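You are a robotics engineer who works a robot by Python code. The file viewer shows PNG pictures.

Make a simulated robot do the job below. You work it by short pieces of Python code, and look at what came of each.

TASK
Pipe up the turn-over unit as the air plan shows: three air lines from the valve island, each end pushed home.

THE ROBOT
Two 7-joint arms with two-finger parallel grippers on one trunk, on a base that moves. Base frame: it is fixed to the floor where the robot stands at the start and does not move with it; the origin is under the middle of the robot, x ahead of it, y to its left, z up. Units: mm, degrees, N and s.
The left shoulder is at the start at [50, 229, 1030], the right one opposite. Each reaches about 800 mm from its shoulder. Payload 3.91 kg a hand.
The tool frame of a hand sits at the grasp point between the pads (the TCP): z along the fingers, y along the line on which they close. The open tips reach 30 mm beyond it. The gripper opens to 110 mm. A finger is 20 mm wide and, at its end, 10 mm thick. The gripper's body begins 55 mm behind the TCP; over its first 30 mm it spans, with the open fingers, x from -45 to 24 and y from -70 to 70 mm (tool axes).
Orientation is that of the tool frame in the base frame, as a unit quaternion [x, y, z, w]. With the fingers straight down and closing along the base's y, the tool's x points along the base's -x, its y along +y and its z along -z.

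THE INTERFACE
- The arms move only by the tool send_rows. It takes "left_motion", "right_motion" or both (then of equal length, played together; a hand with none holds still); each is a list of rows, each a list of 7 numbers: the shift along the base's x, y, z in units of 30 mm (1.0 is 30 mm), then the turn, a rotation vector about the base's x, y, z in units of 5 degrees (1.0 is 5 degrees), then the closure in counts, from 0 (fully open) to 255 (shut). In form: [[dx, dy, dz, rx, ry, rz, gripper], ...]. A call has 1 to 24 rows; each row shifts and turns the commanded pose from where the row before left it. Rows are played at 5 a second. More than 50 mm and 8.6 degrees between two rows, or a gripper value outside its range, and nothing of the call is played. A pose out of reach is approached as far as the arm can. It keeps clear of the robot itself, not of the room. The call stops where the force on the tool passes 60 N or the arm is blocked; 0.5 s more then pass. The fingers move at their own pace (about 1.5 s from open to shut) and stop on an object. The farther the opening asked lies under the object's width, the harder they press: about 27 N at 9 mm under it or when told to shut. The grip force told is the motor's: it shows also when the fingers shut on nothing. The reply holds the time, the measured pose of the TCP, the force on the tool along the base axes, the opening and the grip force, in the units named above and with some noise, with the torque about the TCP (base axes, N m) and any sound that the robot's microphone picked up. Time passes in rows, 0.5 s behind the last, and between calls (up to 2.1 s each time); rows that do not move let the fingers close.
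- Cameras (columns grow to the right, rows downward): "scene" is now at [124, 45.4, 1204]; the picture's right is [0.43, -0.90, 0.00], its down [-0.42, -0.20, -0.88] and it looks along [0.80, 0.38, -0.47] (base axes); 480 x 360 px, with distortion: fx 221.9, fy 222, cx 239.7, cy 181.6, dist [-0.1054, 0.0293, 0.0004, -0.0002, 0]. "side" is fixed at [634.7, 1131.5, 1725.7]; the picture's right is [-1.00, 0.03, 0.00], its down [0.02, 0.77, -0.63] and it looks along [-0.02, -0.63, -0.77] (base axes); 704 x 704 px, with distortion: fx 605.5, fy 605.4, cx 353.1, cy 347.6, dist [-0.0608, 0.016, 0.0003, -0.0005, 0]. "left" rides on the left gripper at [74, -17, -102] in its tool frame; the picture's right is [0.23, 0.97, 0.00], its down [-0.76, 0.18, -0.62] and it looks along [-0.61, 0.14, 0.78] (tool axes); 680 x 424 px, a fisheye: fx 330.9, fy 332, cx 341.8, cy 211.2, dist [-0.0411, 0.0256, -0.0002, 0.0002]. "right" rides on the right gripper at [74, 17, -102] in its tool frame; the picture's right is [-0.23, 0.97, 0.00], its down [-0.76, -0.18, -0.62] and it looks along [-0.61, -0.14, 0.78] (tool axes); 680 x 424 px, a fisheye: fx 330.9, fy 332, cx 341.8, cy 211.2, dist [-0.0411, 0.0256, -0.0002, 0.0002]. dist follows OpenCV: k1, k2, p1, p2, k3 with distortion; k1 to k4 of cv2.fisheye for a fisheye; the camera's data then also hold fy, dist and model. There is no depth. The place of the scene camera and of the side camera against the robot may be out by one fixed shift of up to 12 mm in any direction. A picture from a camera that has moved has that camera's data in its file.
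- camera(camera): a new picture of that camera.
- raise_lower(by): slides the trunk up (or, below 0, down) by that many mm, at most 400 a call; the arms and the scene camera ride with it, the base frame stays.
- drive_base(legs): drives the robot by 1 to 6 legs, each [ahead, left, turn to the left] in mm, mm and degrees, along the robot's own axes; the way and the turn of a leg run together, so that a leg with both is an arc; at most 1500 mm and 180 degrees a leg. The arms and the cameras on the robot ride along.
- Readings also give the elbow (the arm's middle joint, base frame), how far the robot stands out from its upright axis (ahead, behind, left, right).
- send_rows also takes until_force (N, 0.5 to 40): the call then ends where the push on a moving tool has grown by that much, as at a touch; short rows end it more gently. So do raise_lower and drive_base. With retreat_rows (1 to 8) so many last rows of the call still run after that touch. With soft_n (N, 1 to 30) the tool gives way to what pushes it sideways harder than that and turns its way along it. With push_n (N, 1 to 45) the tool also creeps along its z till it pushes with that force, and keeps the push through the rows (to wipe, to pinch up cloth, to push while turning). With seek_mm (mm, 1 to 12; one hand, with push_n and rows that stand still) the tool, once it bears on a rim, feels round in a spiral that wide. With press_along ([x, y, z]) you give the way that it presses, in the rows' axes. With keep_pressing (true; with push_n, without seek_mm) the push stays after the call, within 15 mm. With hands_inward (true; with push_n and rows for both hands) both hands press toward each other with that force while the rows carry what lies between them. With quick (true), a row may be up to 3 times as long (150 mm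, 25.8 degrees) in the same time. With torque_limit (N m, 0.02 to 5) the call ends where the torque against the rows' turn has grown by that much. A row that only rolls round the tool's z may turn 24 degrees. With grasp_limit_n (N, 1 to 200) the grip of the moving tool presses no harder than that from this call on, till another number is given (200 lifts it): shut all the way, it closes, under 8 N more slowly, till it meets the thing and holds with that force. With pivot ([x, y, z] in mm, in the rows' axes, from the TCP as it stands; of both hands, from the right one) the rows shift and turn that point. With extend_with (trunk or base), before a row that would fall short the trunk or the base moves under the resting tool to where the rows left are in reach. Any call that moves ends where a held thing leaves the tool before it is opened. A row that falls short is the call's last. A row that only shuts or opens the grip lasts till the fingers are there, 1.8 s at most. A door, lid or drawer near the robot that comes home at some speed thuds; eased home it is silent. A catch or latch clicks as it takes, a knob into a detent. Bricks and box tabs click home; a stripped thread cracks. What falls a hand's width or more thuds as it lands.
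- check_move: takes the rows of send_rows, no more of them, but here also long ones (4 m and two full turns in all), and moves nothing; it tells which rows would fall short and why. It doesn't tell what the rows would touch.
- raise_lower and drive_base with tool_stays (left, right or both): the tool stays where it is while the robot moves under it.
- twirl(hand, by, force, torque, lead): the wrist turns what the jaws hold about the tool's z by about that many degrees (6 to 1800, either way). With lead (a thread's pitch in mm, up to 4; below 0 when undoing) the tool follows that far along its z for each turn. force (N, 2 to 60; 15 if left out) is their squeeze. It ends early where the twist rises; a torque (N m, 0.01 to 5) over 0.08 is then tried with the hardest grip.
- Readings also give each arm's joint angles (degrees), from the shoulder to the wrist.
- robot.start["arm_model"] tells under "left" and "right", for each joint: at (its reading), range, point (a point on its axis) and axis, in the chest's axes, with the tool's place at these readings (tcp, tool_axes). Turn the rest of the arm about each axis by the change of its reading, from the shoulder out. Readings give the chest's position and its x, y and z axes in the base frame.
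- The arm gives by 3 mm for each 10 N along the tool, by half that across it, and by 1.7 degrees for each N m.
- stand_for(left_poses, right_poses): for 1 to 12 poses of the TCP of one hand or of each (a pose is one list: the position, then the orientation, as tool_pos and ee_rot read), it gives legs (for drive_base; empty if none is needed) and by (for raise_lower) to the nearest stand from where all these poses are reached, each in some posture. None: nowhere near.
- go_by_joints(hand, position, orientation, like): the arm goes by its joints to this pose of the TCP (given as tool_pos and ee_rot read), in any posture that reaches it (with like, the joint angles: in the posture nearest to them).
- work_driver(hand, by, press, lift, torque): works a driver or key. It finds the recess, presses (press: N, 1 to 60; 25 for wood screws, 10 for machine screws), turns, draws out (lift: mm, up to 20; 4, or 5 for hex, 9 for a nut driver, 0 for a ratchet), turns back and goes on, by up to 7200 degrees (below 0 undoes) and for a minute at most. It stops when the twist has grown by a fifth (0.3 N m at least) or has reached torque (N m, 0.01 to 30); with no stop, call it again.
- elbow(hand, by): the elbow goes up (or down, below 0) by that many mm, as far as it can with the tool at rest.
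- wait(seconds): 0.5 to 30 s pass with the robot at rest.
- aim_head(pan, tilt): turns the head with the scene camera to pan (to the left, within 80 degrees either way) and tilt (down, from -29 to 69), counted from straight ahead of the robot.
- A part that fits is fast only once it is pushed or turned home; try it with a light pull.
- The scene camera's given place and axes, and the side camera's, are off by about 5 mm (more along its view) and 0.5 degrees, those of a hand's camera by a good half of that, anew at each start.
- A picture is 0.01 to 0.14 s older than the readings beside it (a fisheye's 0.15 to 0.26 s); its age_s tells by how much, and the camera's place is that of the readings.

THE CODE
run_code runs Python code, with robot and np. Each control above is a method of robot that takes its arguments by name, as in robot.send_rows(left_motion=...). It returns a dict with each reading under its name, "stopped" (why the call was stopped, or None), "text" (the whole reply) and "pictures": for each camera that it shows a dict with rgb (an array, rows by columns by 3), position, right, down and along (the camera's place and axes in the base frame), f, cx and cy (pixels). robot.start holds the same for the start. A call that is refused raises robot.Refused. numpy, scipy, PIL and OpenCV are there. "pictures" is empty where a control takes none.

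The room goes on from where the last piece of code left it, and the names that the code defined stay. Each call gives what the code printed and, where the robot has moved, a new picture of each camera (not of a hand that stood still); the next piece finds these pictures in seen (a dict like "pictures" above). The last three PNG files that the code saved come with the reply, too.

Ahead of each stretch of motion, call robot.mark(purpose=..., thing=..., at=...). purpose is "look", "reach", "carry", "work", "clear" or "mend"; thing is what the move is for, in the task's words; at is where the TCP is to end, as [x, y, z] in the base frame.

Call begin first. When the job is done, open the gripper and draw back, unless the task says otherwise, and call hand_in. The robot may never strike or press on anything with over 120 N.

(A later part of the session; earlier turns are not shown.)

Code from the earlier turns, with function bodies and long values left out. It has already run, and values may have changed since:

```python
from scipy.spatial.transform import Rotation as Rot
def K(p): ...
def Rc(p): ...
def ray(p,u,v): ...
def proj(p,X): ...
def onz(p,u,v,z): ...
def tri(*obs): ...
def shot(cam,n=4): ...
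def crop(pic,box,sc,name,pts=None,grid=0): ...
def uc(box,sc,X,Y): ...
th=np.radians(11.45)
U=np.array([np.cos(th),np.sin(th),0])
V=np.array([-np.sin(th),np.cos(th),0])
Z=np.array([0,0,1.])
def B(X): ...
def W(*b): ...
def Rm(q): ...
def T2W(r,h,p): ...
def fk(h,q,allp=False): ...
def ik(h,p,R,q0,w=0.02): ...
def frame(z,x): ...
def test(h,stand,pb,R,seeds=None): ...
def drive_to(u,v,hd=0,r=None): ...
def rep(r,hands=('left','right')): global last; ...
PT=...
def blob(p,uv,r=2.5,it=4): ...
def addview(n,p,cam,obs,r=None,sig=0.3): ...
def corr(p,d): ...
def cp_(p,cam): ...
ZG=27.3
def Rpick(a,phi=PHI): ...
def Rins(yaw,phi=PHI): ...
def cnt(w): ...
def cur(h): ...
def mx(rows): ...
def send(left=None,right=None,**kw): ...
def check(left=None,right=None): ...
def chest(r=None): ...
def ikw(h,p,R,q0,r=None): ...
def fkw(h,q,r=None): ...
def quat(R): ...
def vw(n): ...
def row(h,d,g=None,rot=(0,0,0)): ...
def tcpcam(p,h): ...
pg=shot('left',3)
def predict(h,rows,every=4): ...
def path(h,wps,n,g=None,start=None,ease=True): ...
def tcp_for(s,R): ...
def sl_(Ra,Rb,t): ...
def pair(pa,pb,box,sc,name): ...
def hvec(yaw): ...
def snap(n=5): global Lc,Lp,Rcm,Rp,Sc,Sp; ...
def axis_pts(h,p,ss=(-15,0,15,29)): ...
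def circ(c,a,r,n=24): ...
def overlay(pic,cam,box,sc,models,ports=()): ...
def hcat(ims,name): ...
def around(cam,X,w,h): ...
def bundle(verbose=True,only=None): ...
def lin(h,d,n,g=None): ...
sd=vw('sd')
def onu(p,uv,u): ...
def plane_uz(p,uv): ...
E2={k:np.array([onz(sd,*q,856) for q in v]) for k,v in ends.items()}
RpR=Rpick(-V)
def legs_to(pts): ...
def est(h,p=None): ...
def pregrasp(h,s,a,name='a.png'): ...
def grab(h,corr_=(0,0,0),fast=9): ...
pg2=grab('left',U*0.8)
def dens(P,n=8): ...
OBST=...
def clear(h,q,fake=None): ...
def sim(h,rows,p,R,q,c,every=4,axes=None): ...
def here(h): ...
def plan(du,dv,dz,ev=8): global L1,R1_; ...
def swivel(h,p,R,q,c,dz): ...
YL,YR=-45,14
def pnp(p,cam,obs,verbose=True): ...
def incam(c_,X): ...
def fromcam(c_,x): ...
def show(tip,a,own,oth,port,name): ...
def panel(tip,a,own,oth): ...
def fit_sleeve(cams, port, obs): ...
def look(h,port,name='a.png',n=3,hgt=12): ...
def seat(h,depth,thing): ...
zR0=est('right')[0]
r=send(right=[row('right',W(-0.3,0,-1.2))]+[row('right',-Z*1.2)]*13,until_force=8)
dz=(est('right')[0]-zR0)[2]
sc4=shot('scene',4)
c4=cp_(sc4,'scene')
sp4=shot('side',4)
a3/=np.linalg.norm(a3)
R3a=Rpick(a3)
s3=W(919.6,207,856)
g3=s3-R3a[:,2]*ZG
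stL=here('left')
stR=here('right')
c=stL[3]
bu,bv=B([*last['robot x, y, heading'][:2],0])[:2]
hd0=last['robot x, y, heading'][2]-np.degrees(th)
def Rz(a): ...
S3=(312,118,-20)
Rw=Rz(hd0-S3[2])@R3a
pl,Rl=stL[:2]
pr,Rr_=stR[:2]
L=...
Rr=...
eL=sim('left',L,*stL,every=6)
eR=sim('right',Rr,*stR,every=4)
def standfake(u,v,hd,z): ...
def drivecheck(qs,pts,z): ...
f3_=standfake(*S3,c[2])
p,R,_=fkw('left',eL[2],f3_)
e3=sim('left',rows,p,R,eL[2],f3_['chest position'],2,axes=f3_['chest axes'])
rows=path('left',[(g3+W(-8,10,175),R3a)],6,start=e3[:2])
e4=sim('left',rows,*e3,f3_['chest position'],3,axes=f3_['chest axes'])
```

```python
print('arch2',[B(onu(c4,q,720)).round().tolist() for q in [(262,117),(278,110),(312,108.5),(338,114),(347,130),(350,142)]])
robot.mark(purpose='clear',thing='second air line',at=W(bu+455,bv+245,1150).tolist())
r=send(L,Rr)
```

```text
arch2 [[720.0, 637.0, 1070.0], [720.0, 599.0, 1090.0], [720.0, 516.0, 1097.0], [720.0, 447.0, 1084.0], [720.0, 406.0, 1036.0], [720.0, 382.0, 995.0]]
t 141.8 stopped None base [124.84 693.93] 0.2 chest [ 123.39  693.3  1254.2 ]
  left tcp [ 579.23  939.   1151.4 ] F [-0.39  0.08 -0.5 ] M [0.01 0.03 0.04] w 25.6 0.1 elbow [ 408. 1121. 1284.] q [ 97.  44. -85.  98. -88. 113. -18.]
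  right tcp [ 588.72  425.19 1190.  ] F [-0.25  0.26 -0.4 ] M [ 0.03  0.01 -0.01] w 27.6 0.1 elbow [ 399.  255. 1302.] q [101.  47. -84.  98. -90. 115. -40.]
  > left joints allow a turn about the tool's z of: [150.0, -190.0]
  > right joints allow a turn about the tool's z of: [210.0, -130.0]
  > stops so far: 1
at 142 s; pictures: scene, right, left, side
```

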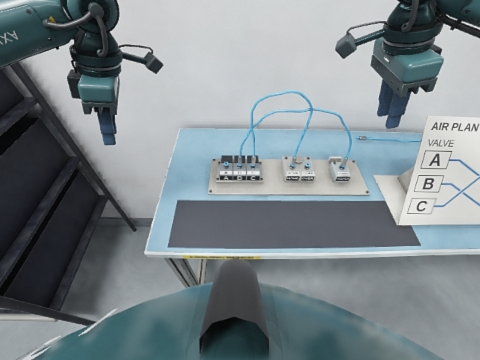

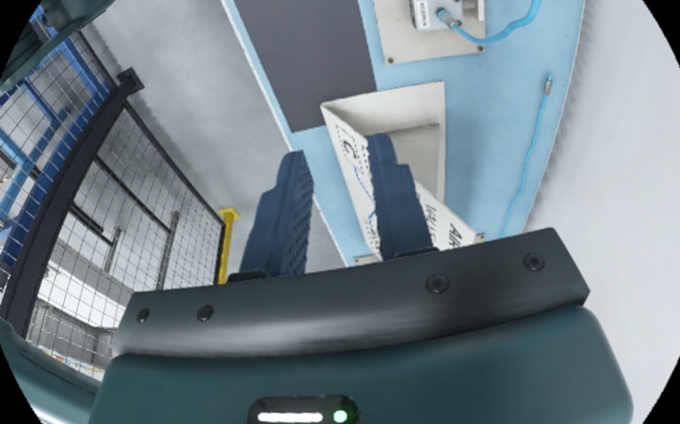

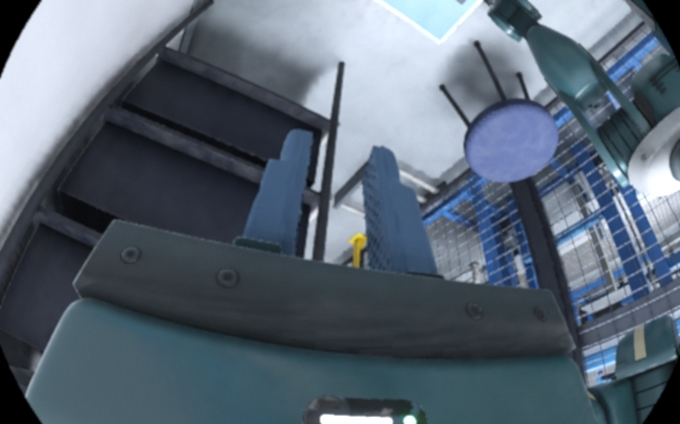

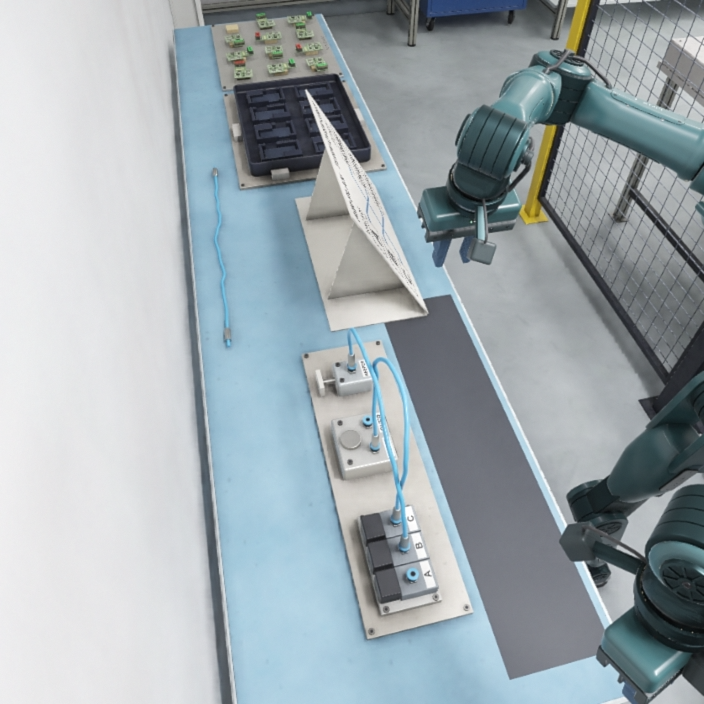

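```python
robot.mark(purpose='reach',thing='third air line, left end',at=g3.tolist())
rep(robot.drive_base(legs=legs_to([(125,180,-4),(310,112,-20)])))
```

```text
t 152.2 stopped stopped in leg 2: the robot was blocked (the scanner: something stands in the base's way); the commanded pose is now the measured one base [268.03 136.51] -16.6 chest [ 269.42  133.78 1254.6 ]
  left tcp [ 775.5   238.09 1150.1 ] F [-0.51 -0.51  0.2 ] M [0.   0.01 0.  ] w 25.6 0.1 elbow [ 665.  463. 1285.] q [ 97.  44. -85.  98. -88. 113. -18.]
  right tcp [ 637.68 -255.47 1189.3 ] F [-0.33 -0.65  0.6 ] M [ 0.    0.01 -0.01] w 27.6 0.0 elbow [ 406. -366. 1302.] q [101.  47. -84.  98. -90. 115. -40.]
  > stops so far: 2
  > stopped in leg 2: the robot was blocked (the scanner: something stands in the base's way); the commanded pose is now the measured one
at 152 s; pictures: scene, right, left, side
```

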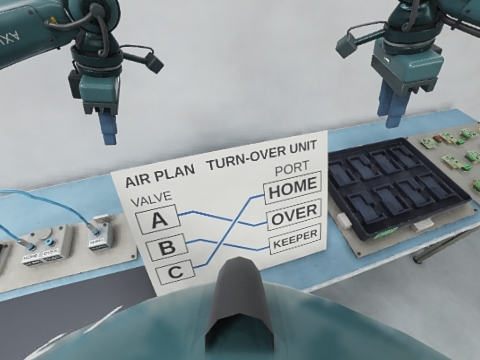

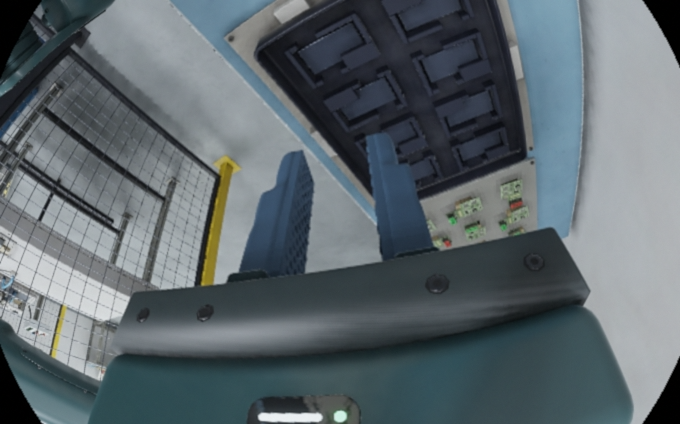

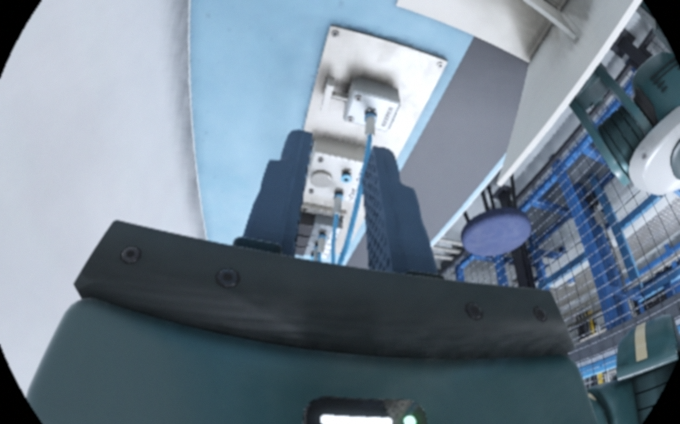

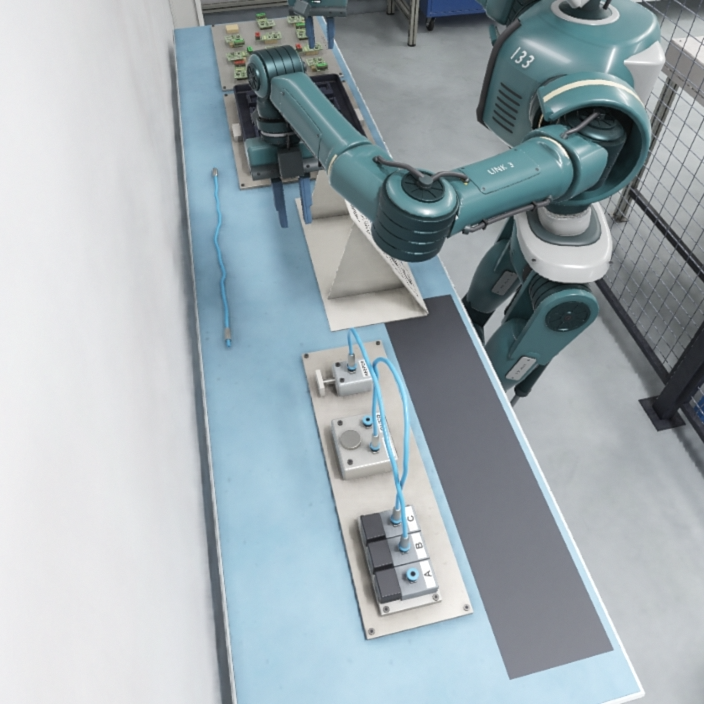

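```python
OBST['arch2']=dens(np.array([[716,692,910],[716,692,960],[718,672,1020],[720,637,1070],[720,599,1090],[720,516,1097],[720,447,1084],[720,406,1036],[720,382,995],[716,373,950],[716,373,910.]]))
qL=np.array(last['left_joint angles'],float); qR=np.array(last['right_joint angles'],float); cz=last['chest position'][2]
bu,bv=B([*last['robot x, y, heading'][:2],0])[:2]; hd0=last['robot x, y, heading'][2]-np.degrees(th)
for S3 in [(bu,bv,hd0),(262,75,-20),(258,110,-26),(252,140,-32)]:
    print('-----',S3)
    drivecheck({'left':qL},[(bu,bv,hd0),S3],cz)
    f3_=standfake(*S3,cz); p,R,_=fkw('left',qL,f3_)
    rows=path('left',[(g3+W(-35,-10,150),R3a,.5),(g3,R3a)],10,start=(p,R)); e3=sim('left',rows,p,R,qL,f3_['chest position'],5,axes=f3_['chest axes'])
```

```text
----- (np.float64(268.03303982763856), np.float64(136.50878931686236), np.float64(-16.55))
drive left (np.float64(268.03303982763856), np.float64(136.50878931686236), np.float64(-16.55)) {'arch1': 112, 'sign': 96, 'arch2': 136} end [ 775.  240. 1151.] max u 775
left 5 tcp [ 884.  190. 1032.] elbow [ 690.  370. 1238.] [  87.   25.  -92.   63. -100.   98.  -38.] 0.0 {'arch1': 137, 'sign': 99, 'arch2': 108}
left 10 tcp [919. 200. 882.] elbow [ 675.  298. 1162.] [  73.   11.  -95.   29. -104.   80.  -53.] 0.0 {'arch1': 166, 'sign': 8, 'arch2': 104}
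  min {'arch1': 114, 'sign': 8, 'arch2': 98}
----- (262, 75, -20)
drive left (262, 75, -20) {'arch1': 112, 'sign': 95, 'arch2': 136} end [ 774.  147. 1151.] max u 775
left 5 tcp [ 884.  190. 1032.] elbow [ 684.  365. 1240.] [  87.   41.  -92.   73. -101.   97.  -40.] 0.0 {'arch1': 143, 'sign': 96, 'arch2': 113}
left 10 tcp [919. 200. 882.] elbow [ 684.  308. 1169.] [  73.   29.  -95.   46. -104.   79.  -50.] 0.0 {'arch1': 158, 'sign': 19, 'arch2': 98}
  min {'arch1': 143, 'sign': 19, 'arch2': 98}
----- (258, 110, -26)
drive left (258, 110, -26) {'arch1': 112, 'sign': 94, 'arch2': 136} end [ 775.  128. 1151.] max u 777
left 5 tcp [ 884.  190. 1032.] elbow [ 702.  379. 1240.] [  86.   46.  -91.   76. -100.   98.  -35.] 0.0 {'arch1': 130, 'sign': 106, 'arch2': 104}
left 10 tcp [919. 200. 882.] elbow [ 701.  329. 1172.] [  72.   35.  -94.   52. -104.   80.  -45.] 0.0 {'arch1': 139, 'sign': 38, 'arch2': 82}
  min {'arch1': 130, 'sign': 38, 'arch2': 82}
----- (252, 140, -32)
drive left (252, 140, -32) {'arch1': 112, 'sign': 91, 'arch2': 135} end [ 768.  104. 1151.] max u 777
left 5 tcp [ 884.  190. 1032.] elbow [ 715.  389. 1240.] [ 86.  51. -91.  78. -99.  98. -32.] 0.0 {'arch1': 124, 'sign': 113, 'arch2': 100}
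left 10 tcp [919. 200. 882.] elbow [ 714.  342. 1176.] [  72.   41.  -94.   55. -103.   80.  -41.] 0.0 {'arch1': 128, 'sign': 53, 'arch2': 73}
  min {'arch1': 123, 'sign': 53, 'arch2': 73}
at 152 s; pictures: none, as the robot has not moved
```

```python
rep(robot.drive_base(legs=legs_to([(252,108,-28)])))
st=here('left')
L=path('left',[(g3+W(-35,-10,150),R3a,.5),(g3+Z*13,R3a)],14,start=st[:2]); print(mx(L))
e3=sim('left',L,*st,every=2); print(robot.check_move(left_motion=L)['text'])
```

```text
t 153.7 stopped None base [253.68 105.44] -27.6 chest [ 253.31  104.6  1254.1 ]
  left tcp [ 770.69  107.04 1150.4 ] F [0.18 0.37 0.1 ] M [-0.01  0.01 -0.02] w 25.6 0.0 elbow [ 705.  351. 1288.] q [ 97.  44. -85.  98. -88. 113. -18.]
  right tcp [ 535.95 -350.16 1189.1 ] F [-0.81 -0.45  0.1 ] M [-0.01 -0.01 -0.01] w 27.6 0.1 elbow [ 289. -410. 1300.] q [101.  47. -84.  98. -90. 115. -40.]
  > stops so far: 2
(np.float64(30.1), np.float64(1.4))
left 2 tcp [ 801.  130. 1129.] elbow [ 703.  366. 1275.] [ 95.  47. -87.  95. -92. 111. -23.] 0.0 {'arch1': 163, 'sign': 90, 'arch2': 142}
left 4 tcp [ 838.  160. 1096.] elbow [ 700.  380. 1263.] [ 92.  50. -89.  89. -96. 106. -30.] 0.0 {'arch1': 144, 'sign': 101, 'arch2': 126}
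left 6 tcp [ 872.  184. 1055.] elbow [ 699.  382. 1248.] [ 88.  50. -91.  81. -99. 101. -34.] 0.0 {'arch1': 133, 'sign': 113, 'arch2': 111}
left 8 tcp [ 894.  193. 1009.] elbow [ 701.  373. 1231.] [  84.   48.  -92.   74. -101.   95.  -37.] 0.0 {'arch1': 131, 'sign': 96, 'arch2': 99}
left 10 tcp [909. 197. 964.] elbow [ 703.  358. 1212.] [  80.   45.  -93.   67. -102.   89.  -41.] 0.0 {'arch1': 133, 'sign': 78, 'arch2': 90}
left 12 tcp [918. 199. 924.] elbow [ 703.  344. 1194.] [  76.   42.  -94.   60. -103.   84.  -43.] 0.0 {'arch1': 135, 'sign': 59, 'arch2': 85}
left 14 tcp [919. 200. 895.] elbow [ 702.  334. 1180.] [  73.   40.  -94.   55. -103.   81.  -44.] 0.0 {'arch1': 138, 'sign': 45, 'arch2': 83}
  min {'arch1': 131, 'sign': 45, 'arch2': 83}
every row is in reach
at 154 s; pictures: scene, right, left, side
```

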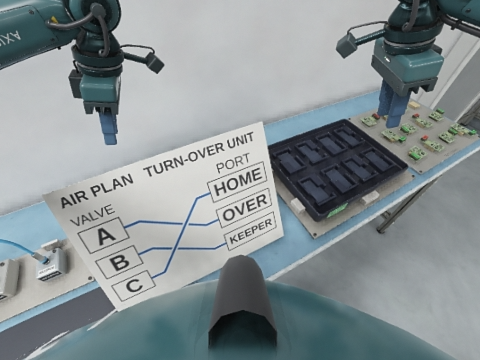

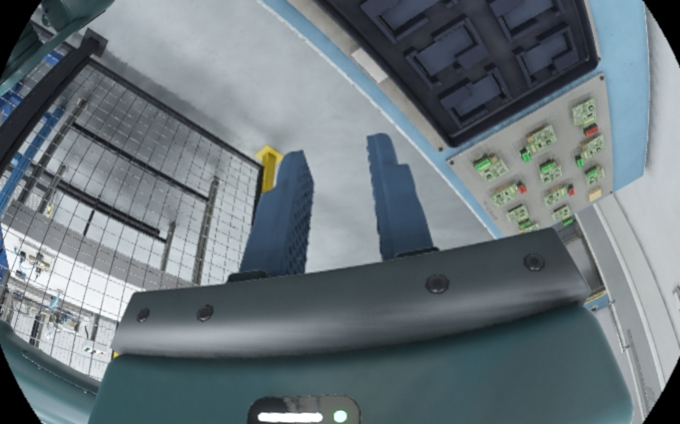

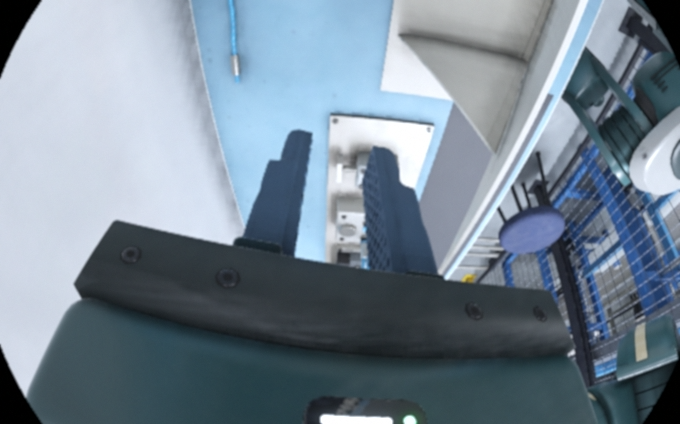

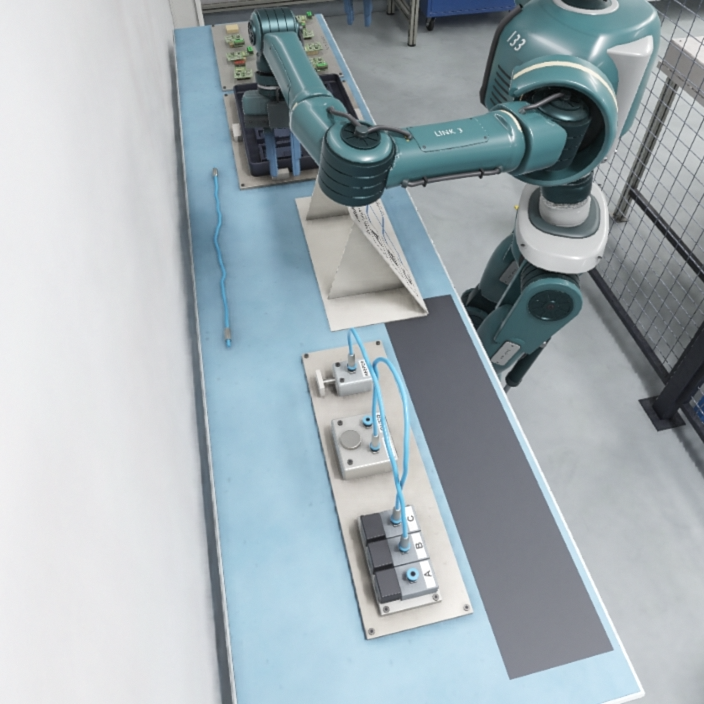

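```python
L=path('left',[(g3+W(-42,-15,165),R3a,.55),(g3+W(-14,0,58),R3a)],11,start=st[:2]); sim('left',L,*st,every=11)
r=send(L)
print(clear('left',np.array(last['left_joint angles'],float)))
if r['stopped'] is None and clear('left',np.array(last['left_joint angles'],float))['sign']>45:
    r=send(path('left',[(g3+Z*13,R3a)],9,start=est('left'),ease=False),until_force=4)
    print(clear('left',np.array(last['left_joint angles'],float)))
p4,c4_=pregrasp('left',s3,a3)
```

```text
left 11 tcp [905. 200. 940.] elbow [ 702.  358. 1203.] [  78.   45.  -94.   66. -103.   86.  -40.] 0.0 {'arch1': 127, 'sign': 68, 'arch2': 83}
  min {'arch1': 127, 'sign': 68, 'arch2': 83}
t 156.4 stopped None base [253.66 105.34] -27.6 chest [ 253.26  103.89 1254.1 ]
  left tcp [905.76 199.67 940.5 ] F [-0.29  1.08 -0.7 ] M [0.01 0.02 0.02] w 25.6 0.1 elbow [ 703.  355. 1221.] q [  83.   44. -104.   66.  -97.   82.  -39.]
  > left joints allow a turn about the tool's z of: [130.0, -210.0]
  > stops so far: 2
{'arch1': 141, 'sign': 75, 'arch2': 100}
t 158.8 stopped None base [253.66 105.34] -27.6 chest [ 253.28  103.99 1254.  ]
  left tcp [918.12 199.72 894.7 ] F [-0.22 -0.06 -0.1 ] M [ 0.02 -0.01  0.  ] w 25.6 0.0 elbow [ 704.  332. 1195.] q [  78.   40. -104.   56.  -97.   77.  -43.]
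  > left joints allow a turn about the tool's z of: [120.0, -210.0]
  > stops so far: 2
{'arch1': 148, 'sign': 52, 'arch2': 96}
tcp [918.53 199.94 895.63]
at 159 s; pictures: scene, left, side, a.png
```

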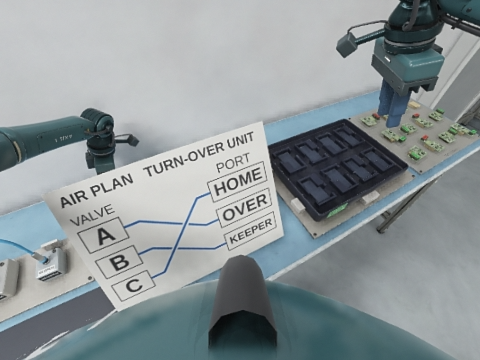

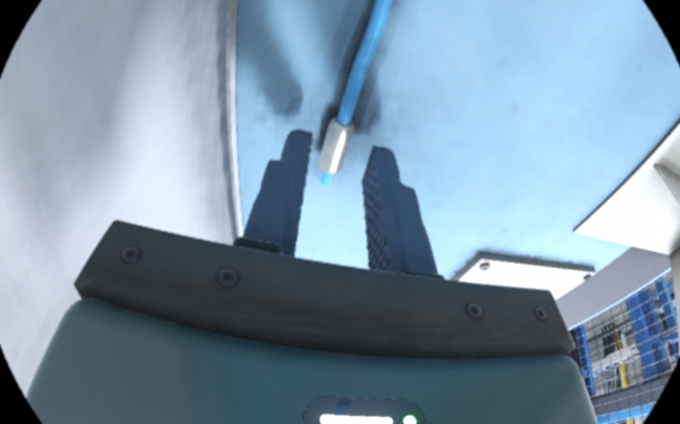

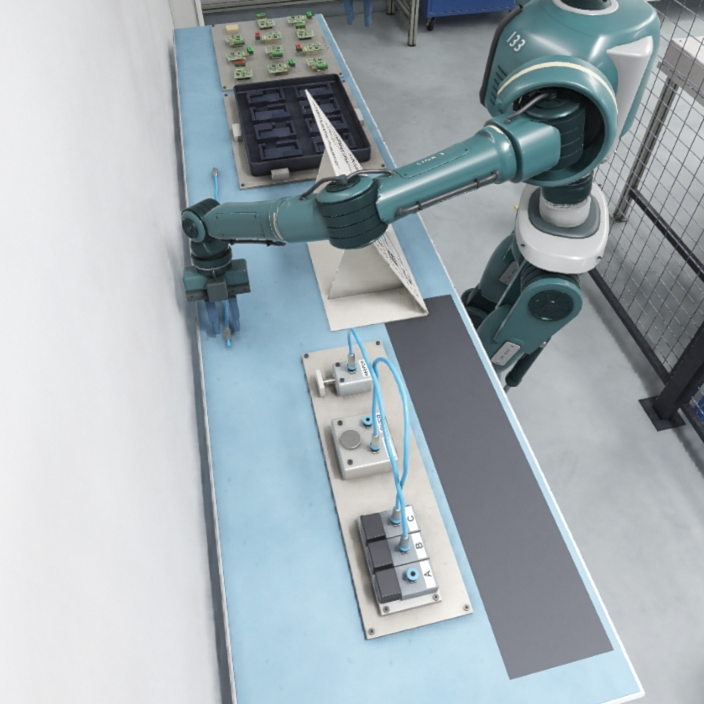

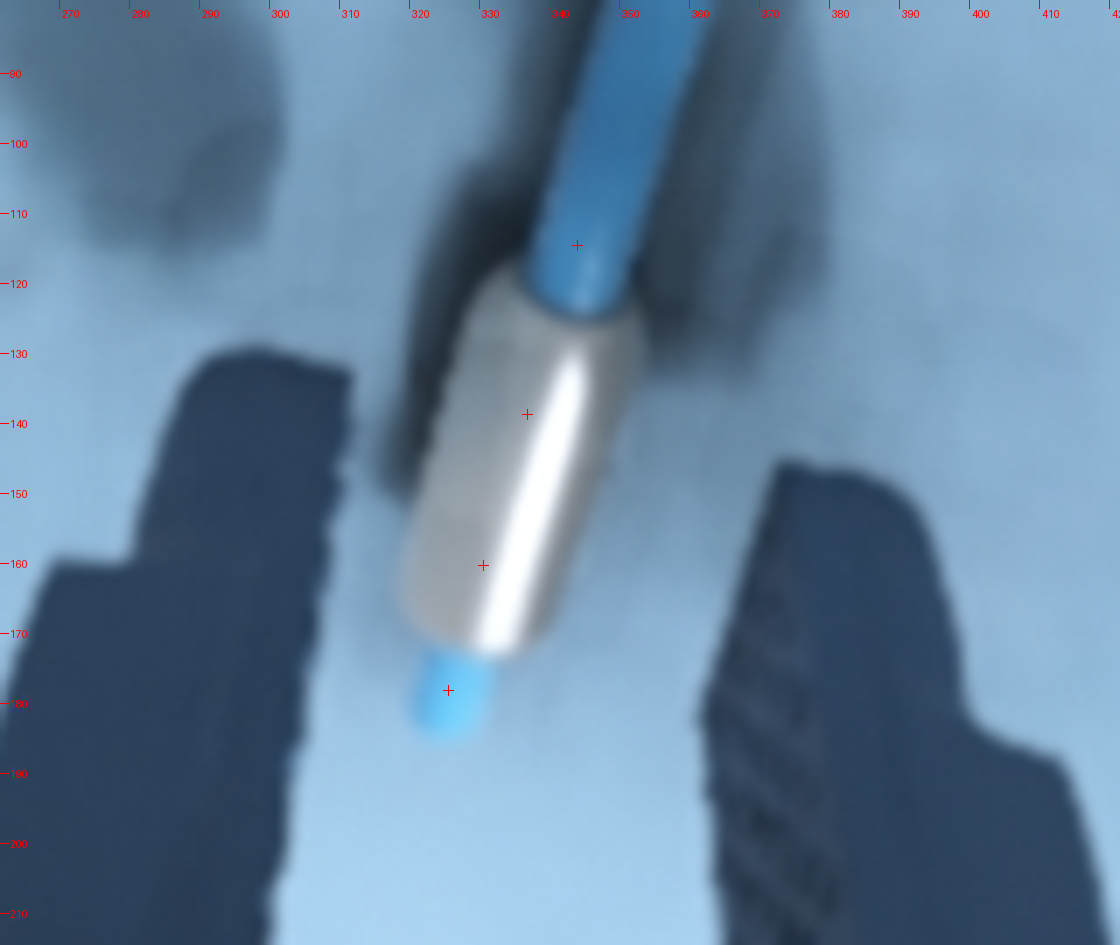

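```python
pg3=grab('left',U*0.9+V*2.0)
pair(pg2,pg3,(300,110,380,220),8,'a.png')
st=here('left'); qR=np.array(last['right_joint angles'],float); cz=last['chest position'][2]
bu,bv=B([*last['robot x, y, heading'][:2],0])[:2]; hd0=last['robot x, y, heading'][2]-np.degrees(th)
Rlift=Rz(hd0)@Rpick(V)
L=path('left',[(st[0]+W(-2,0,40),st[1],.25),(W(905,165,1065),Rlift)],12,start=st[:2]); print(mx(L))
e4=sim('left',L,*st,every=3)
drivecheck({'left':e4[2],'right':qR},[(bu,bv,hd0),(275,220,0),(288,560,0)],cz)
```

```text
t 162.4 stopped None base [253.66 105.34] -27.6 chest [ 253.38  103.97 1254.  ]
  left tcp [918.61 202.17 882.2 ] F [-0.22 -0.06  0.3 ] M [ 0.01 -0.    0.03] w 10.4 27.2 elbow [ 706.  327. 1187.] q [  76.   39. -104.   54.  -97.   76.  -44.]
  > left joints allow a turn about the tool's z of: [120.0, -220.0]
  > a touch in row 12; it went on from row 15
  > stops so far: 2
[919.67 201.9  883.12]
(np.float64(19.9), np.float64(3.6))
left 3 tcp [918. 202. 915.] elbow [ 706.  339. 1206.] [  80.   42. -103.   59.  -97.   79.  -43.] 0.0 {'arch1': 146, 'sign': 63, 'arch2': 97}
left 6 tcp [915. 197. 967.] elbow [ 705.  358. 1233.] [  86.   45. -103.   68.  -98.   84.  -48.] 0.0 {'arch1': 145, 'sign': 88, 'arch2': 108}
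left 9 tcp [ 909.  181. 1023.] elbow [ 704.  364. 1258.] [  92.   47. -102.   74.  -98.   89.  -55.] 0.0 {'arch1': 153, 'sign': 111, 'arch2': 127}
left 12 tcp [ 905.  165. 1065.] elbow [ 704.  362. 1275.] [  96.   46. -101.   76.  -97.   92.  -60.] 0.0 {'arch1': 165, 'sign': 130, 'arch2': 143}
  min {'arch1': 144, 'sign': 51, 'arch2': 94}
drive left (275, 220, 0) {'arch1': 67, 'sign': 130, 'arch2': 53} end [ 822.  579. 1065.] max u 905
drive right (275, 220, 0) {'arch1': 459, 'sign': 122, 'arch2': 386} end [ 738.  -50. 1190.] max u 738
drive left (288, 560, 0) {'arch1': 67, 'sign': 231, 'arch2': 53} end [ 835.  919. 1065.] max u 835
drive right (288, 560, 0) {'arch1': 179, 'sign': 123, 'arch2': 169} end [ 751.  290. 1190.] max u 751
at 162 s; pictures: scene, left, side, a.png
```

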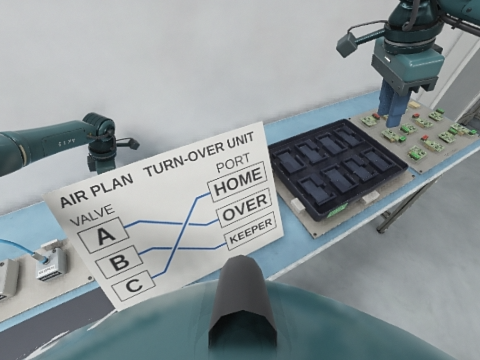

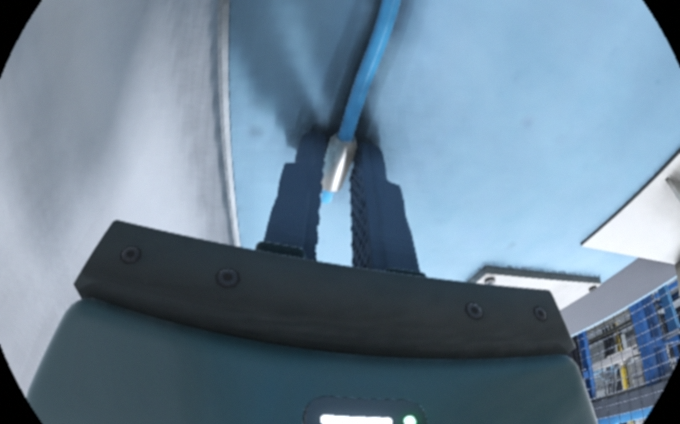

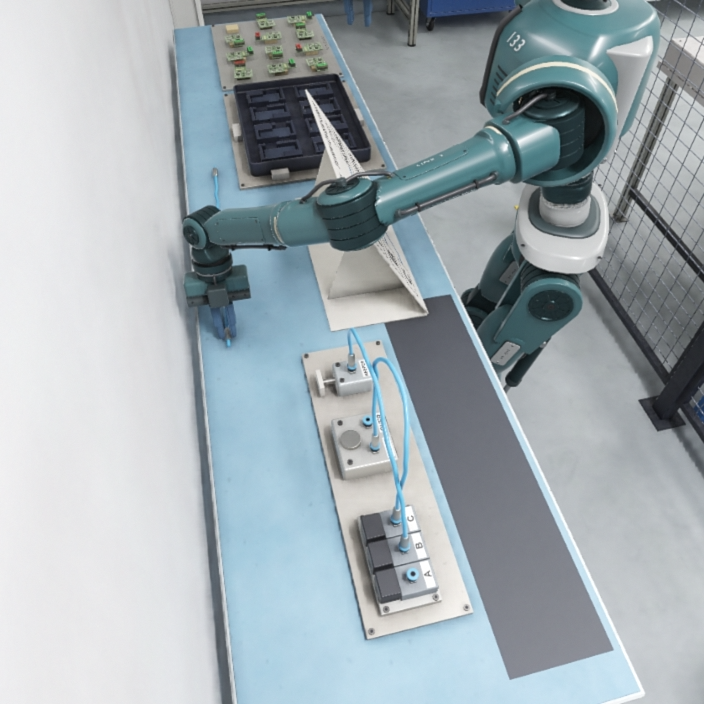

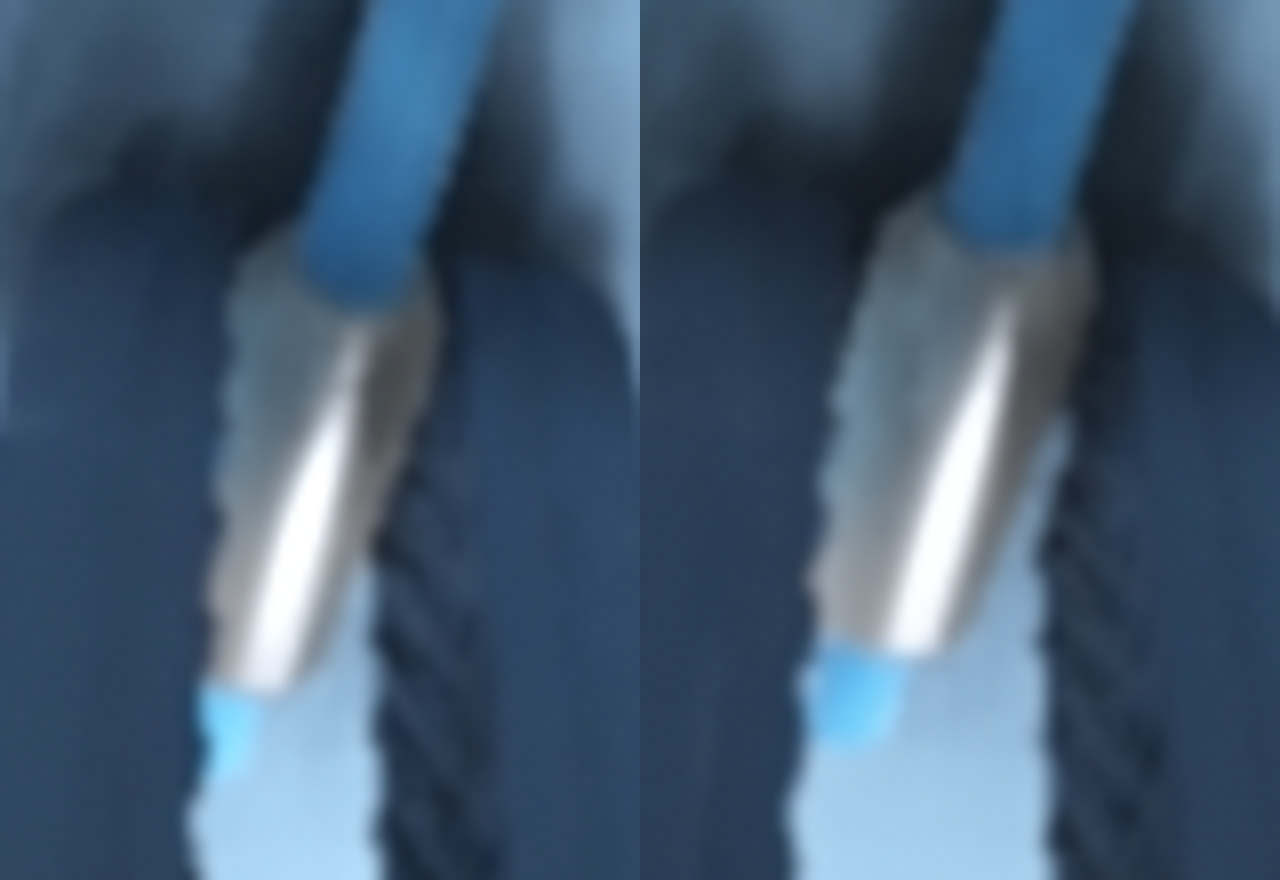

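```python
rep(robot.wait(seconds=0.5),['left'])
pg3=shot('left',3); pair(pg,pg3,(300,110,380,220),8,'a.png'); print(B(est('left',pg3)[0]))
```

```text
t 162.9 stopped None base [253.66 105.34] -27.6 chest [ 253.38  103.97 1254.  ]
  left tcp [918.61 202.17 882.3 ] F [ 0.29 -0.06  0.1 ] M [ 0.01 -0.   -0.02] w 10.4 26.8 elbow [ 705.  325. 1190.] q [  76.   39. -104.   54.  -97.   76.  -44.]
  > left_mean force: [0.12, -0.1, 0.36]
  > right_mean force: [0.23, 0.28, -0.03]
  > stops so far: 2
[919.67 201.9  883.15]
at 163 s; pictures: scene, side, a.png
```

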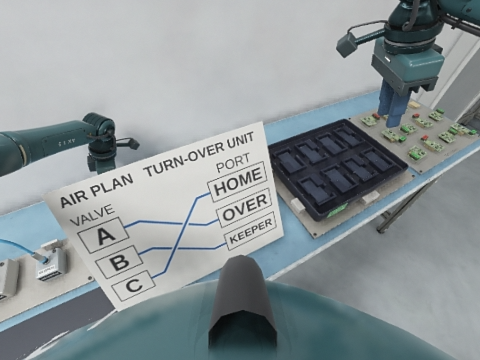

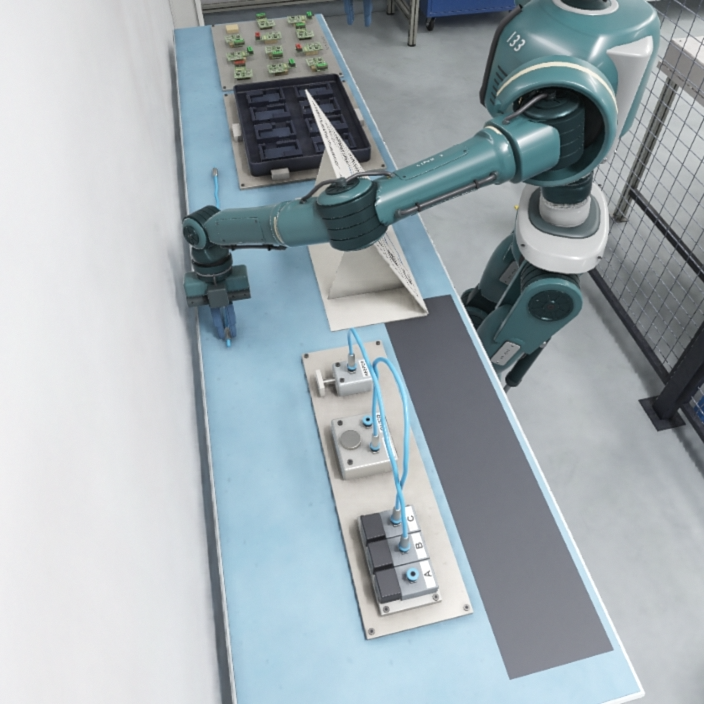

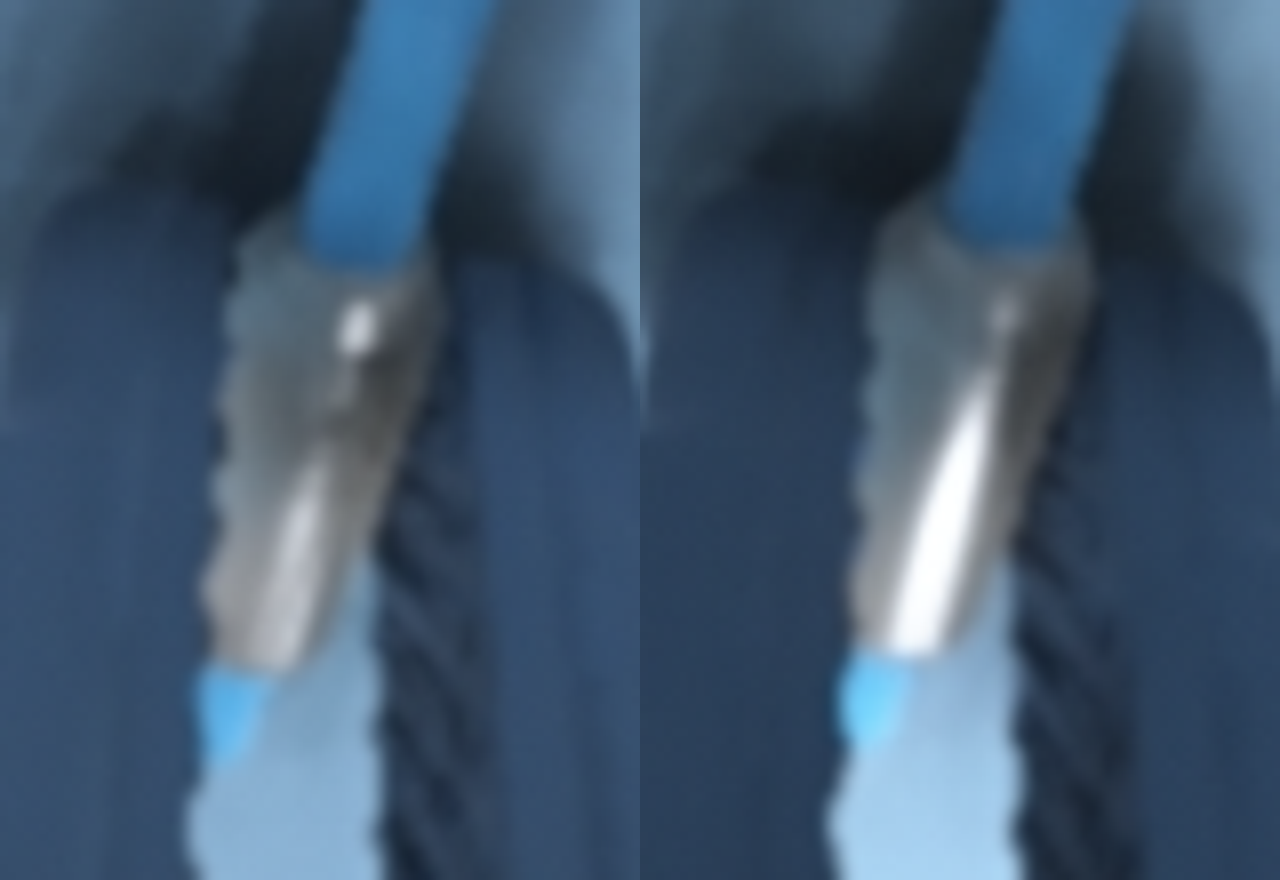

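```python
robot.mark(purpose='carry',thing='third air line',at=W(835,910,1065).tolist())
r=send(L)
qL=np.array(last['left_joint angles'],float)
drivecheck({'left':qL},[(bu,bv,hd0),(264,215,0),(288,550,0)],cz)
if r['stopped'] is None and 9.5<r['left_grip_width']<12:
    rep(robot.drive_base(legs=legs_to([(264,215,0),(288,550,0)])))
```

```text
t 165.7 stopped None base [253.66 105.34] -27.6 chest [ 253.26  103.89 1254.  ]
  left tcp [ 904.4   164.74 1062.9 ] F [0.1  0.49 0.7 ] M [ 0.01 -0.    0.04] w 10.4 27.2 elbow [ 707.  362. 1271.] q [  95.   46. -100.   76.  -98.   93.  -60.]
  > left joints allow a turn about the tool's z of: [110.0, -230.0]
  > stops so far: 2
drive left (264, 215, 0) {'arch1': 55, 'sign': 128, 'arch2': 43} end [ 811.  572. 1064.] max u 904
drive left (288, 550, 0) {'arch1': 55, 'sign': 219, 'arch2': 43} end [ 835.  907. 1064.] max u 835
t 170.4 stopped None base [288.76 550.64] -0.2 chest [ 289.67  549.12 1253.  ]
  left tcp [ 838.03  905.97 1063.3 ] F [ 0.   0.  -1.5] M [ 0.02 -0.01  0.01] w 10.4 27.0 elbow [ 569.  987. 1270.] q [  95.   46. -100.   77.  -98.   93.  -60.]
  right tcp [ 752.24  278.92 1189.9 ] F [ 0.39 -0.08  0.8 ] M [ 0.    0.02 -0.01] w 27.6 0.1 elbow [ 564.  105. 1304.] q [101.  47. -84.  98. -90. 115. -40.]
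  > stops so far: 2
at 171 s; pictures: scene, right, left, side
```

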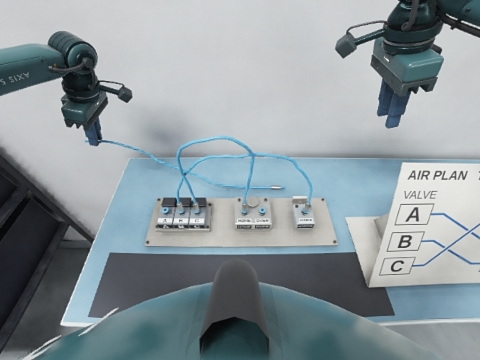

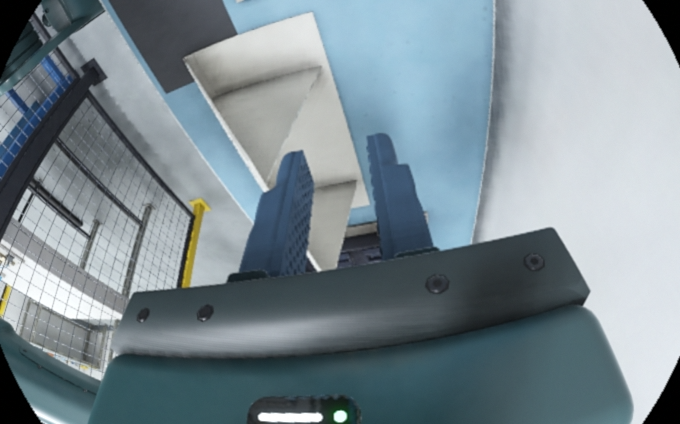

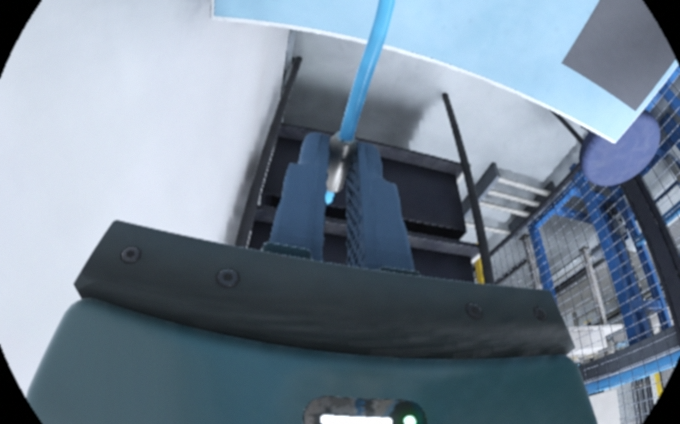

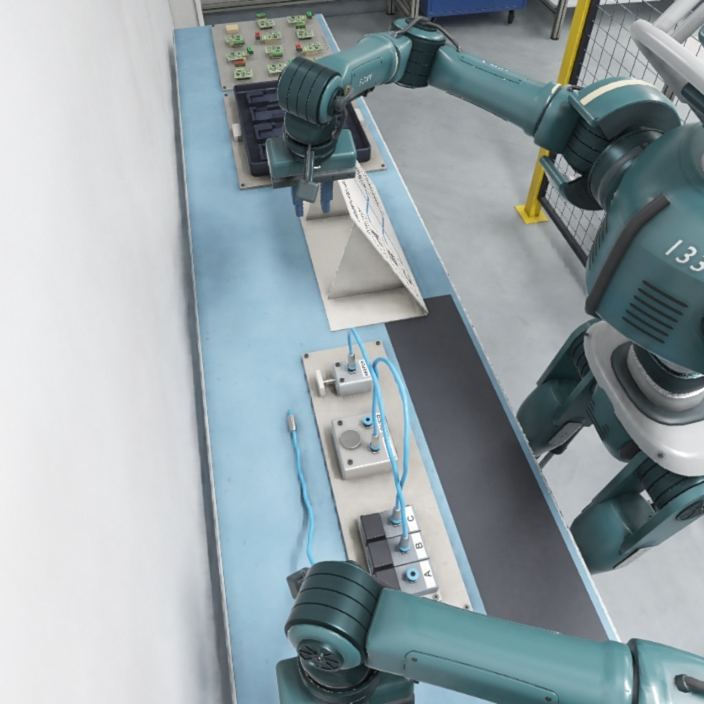

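```python
sp3=shot('side',5); sc3=shot('scene',5); c3=cp_(sc3,'scene')
crop(sp3,(275,400,320,475),13,'a.png',grid=5); crop(sc3,(200,160,320,215),10,'b.png',grid=10,pts=proj(c3,[PT[k] for k in ['O','t1','t2']]))
```

```text
at 171 s; pictures: a.png, b.png
```

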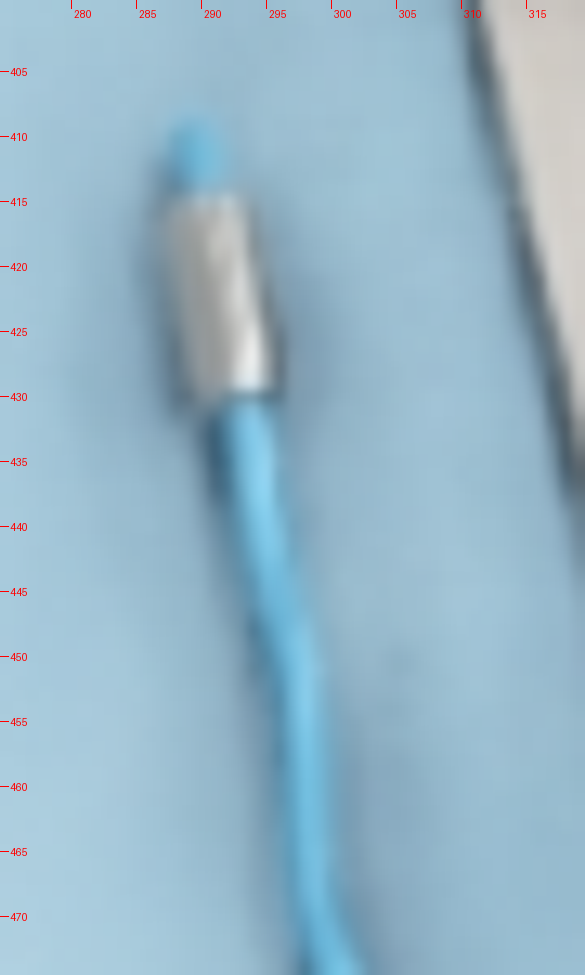

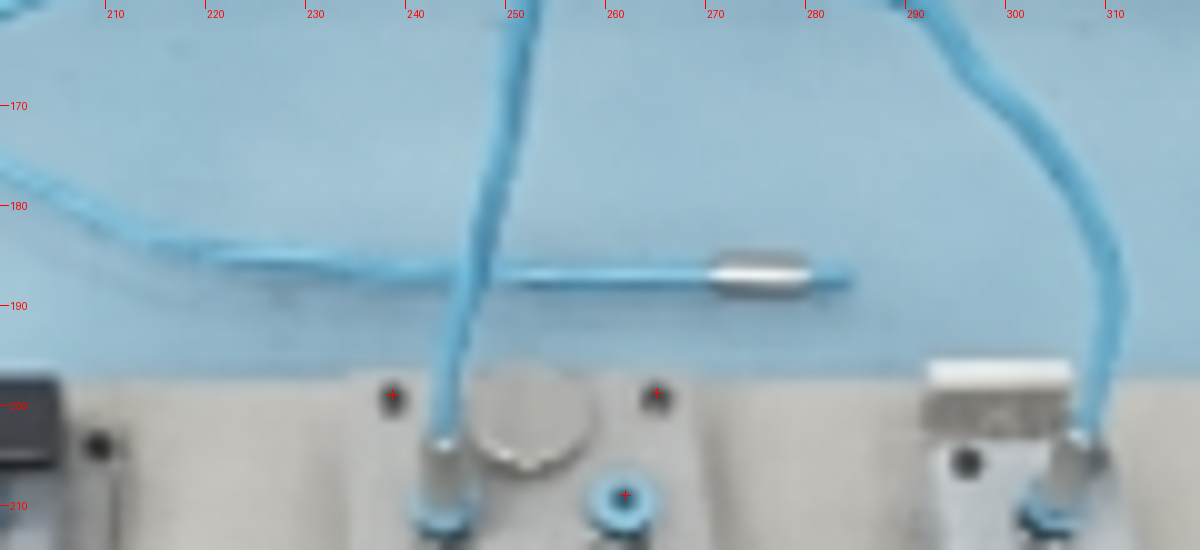

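```python
tp,md,re=onz(sd,289.5,409.5,856),onz(sd,291.3,422.5,856),onz(sd,293,430.5,856)
print(B([tp,md,re]),B([onz(c3,284.5,187.3,856),onz(c3,275.5,186.8,856),onz(c3,270.3,186.8,856)]))
ab=tp-re; ab/=np.linalg.norm(ab); Rb=Rpick(ab); sb_=md+V*2.5; gb=sb_-Rb[:,2]*ZG
st=here('right')
Rr=path('right',[(W(815,375,1130),sl_(st[1],Rb,.5),.35),(gb+W(2,-8,130),Rb,.68),(gb+Z*13,Rb)],16,start=st[:2]); print(mx(Rr))
sim('right',Rr,*st,every=2)
if min(sim.mn.values())>15:
    robot.mark(purpose='reach',thing='third air line, right end',at=gb.tolist())
    send(right=Rr); p3,c3_=pregrasp('right',sb_,ab); print(clear('right',np.array(last['right_joint angles'],float)))
```

```text
[[831.94 402.57 856.  ]
 [833.2  428.94 856.  ]
 [832.99 444.98 856.  ]] [[830.82 403.21 856.  ]
 [832.74 430.85 856.  ]
 [832.71 446.9  856.  ]]
(np.float64(33.8), np.float64(0.1))
right 2 tcp [ 772.  304. 1181.] elbow [ 581.  131. 1300.] [100.  41. -84.  93. -91. 114. -39.] 0.0 {'arch1': 171, 'sign': 143, 'arch2': 162}
right 4 tcp [ 795.  339. 1162.] elbow [ 604.  163. 1295.] [ 98.  34. -86.  87. -93. 111. -38.] 0.0 {'arch1': 150, 'sign': 133, 'arch2': 147}
right 6 tcp [ 815.  374. 1131.] elbow [ 622.  196. 1282.] [ 96.  27. -87.  80. -95. 108. -37.] 0.0 {'arch1': 129, 'sign': 114, 'arch2': 116}
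right 8 tcp [ 828.  407. 1082.] elbow [ 635.  226. 1260.] [ 91.  21. -90.  75. -98. 103. -36.] 0.0 {'arch1': 111, 'sign': 89, 'arch2': 76}
right 10 tcp [ 835.  429. 1022.] elbow [ 641.  251. 1230.] [  86.   16.  -92.   69. -101.   98.  -36.] 0.0 {'arch1': 94, 'sign': 59, 'arch2': 54}
right 12 tcp [835. 435. 970.] elbow [ 640.  262. 1205.] [  81.   14.  -94.   66. -104.   93.  -36.] 0.0 {'arch1': 85, 'sign': 38, 'arch2': 55}
right 14 tcp [835. 438. 926.] elbow [ 638.  273. 1183.] [  77.   12.  -96.   62. -106.   88.  -36.] 0.0 {'arch1': 79, 'sign': 23, 'arch2': 35}
right 16 tcp [833. 439. 895.] elbow [ 635.  281. 1167.] [  74.   11.  -97.   59. -108.   85.  -37.] 0.0 {'arch1': 75, 'sign': 17, 'arch2': 18}
  min {'arch1': 75, 'sign': 17, 'arch2': 18}
t 175.0 stopped None base [288.68 550.24] -0.2 chest [ 290.41  547.24 1254.2 ]
  right tcp [833.19 437.81 895.5 ] F [-0.45 -0.21 -0.2 ] M [ 0.03  0.   -0.03] w 27.6 0.0 elbow [ 640.  287. 1193.] q [  80.    9. -109.   59.  -97.   80.  -36.]
  > right joints allow a turn about the tool's z of: [210.0, -130.0]
  > stops so far: 2
tcp [833.58 436.82 896.44]
{'arch1': 75, 'sign': 35, 'arch2': 24}
at 175 s; pictures: scene, right, side, a.png
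```

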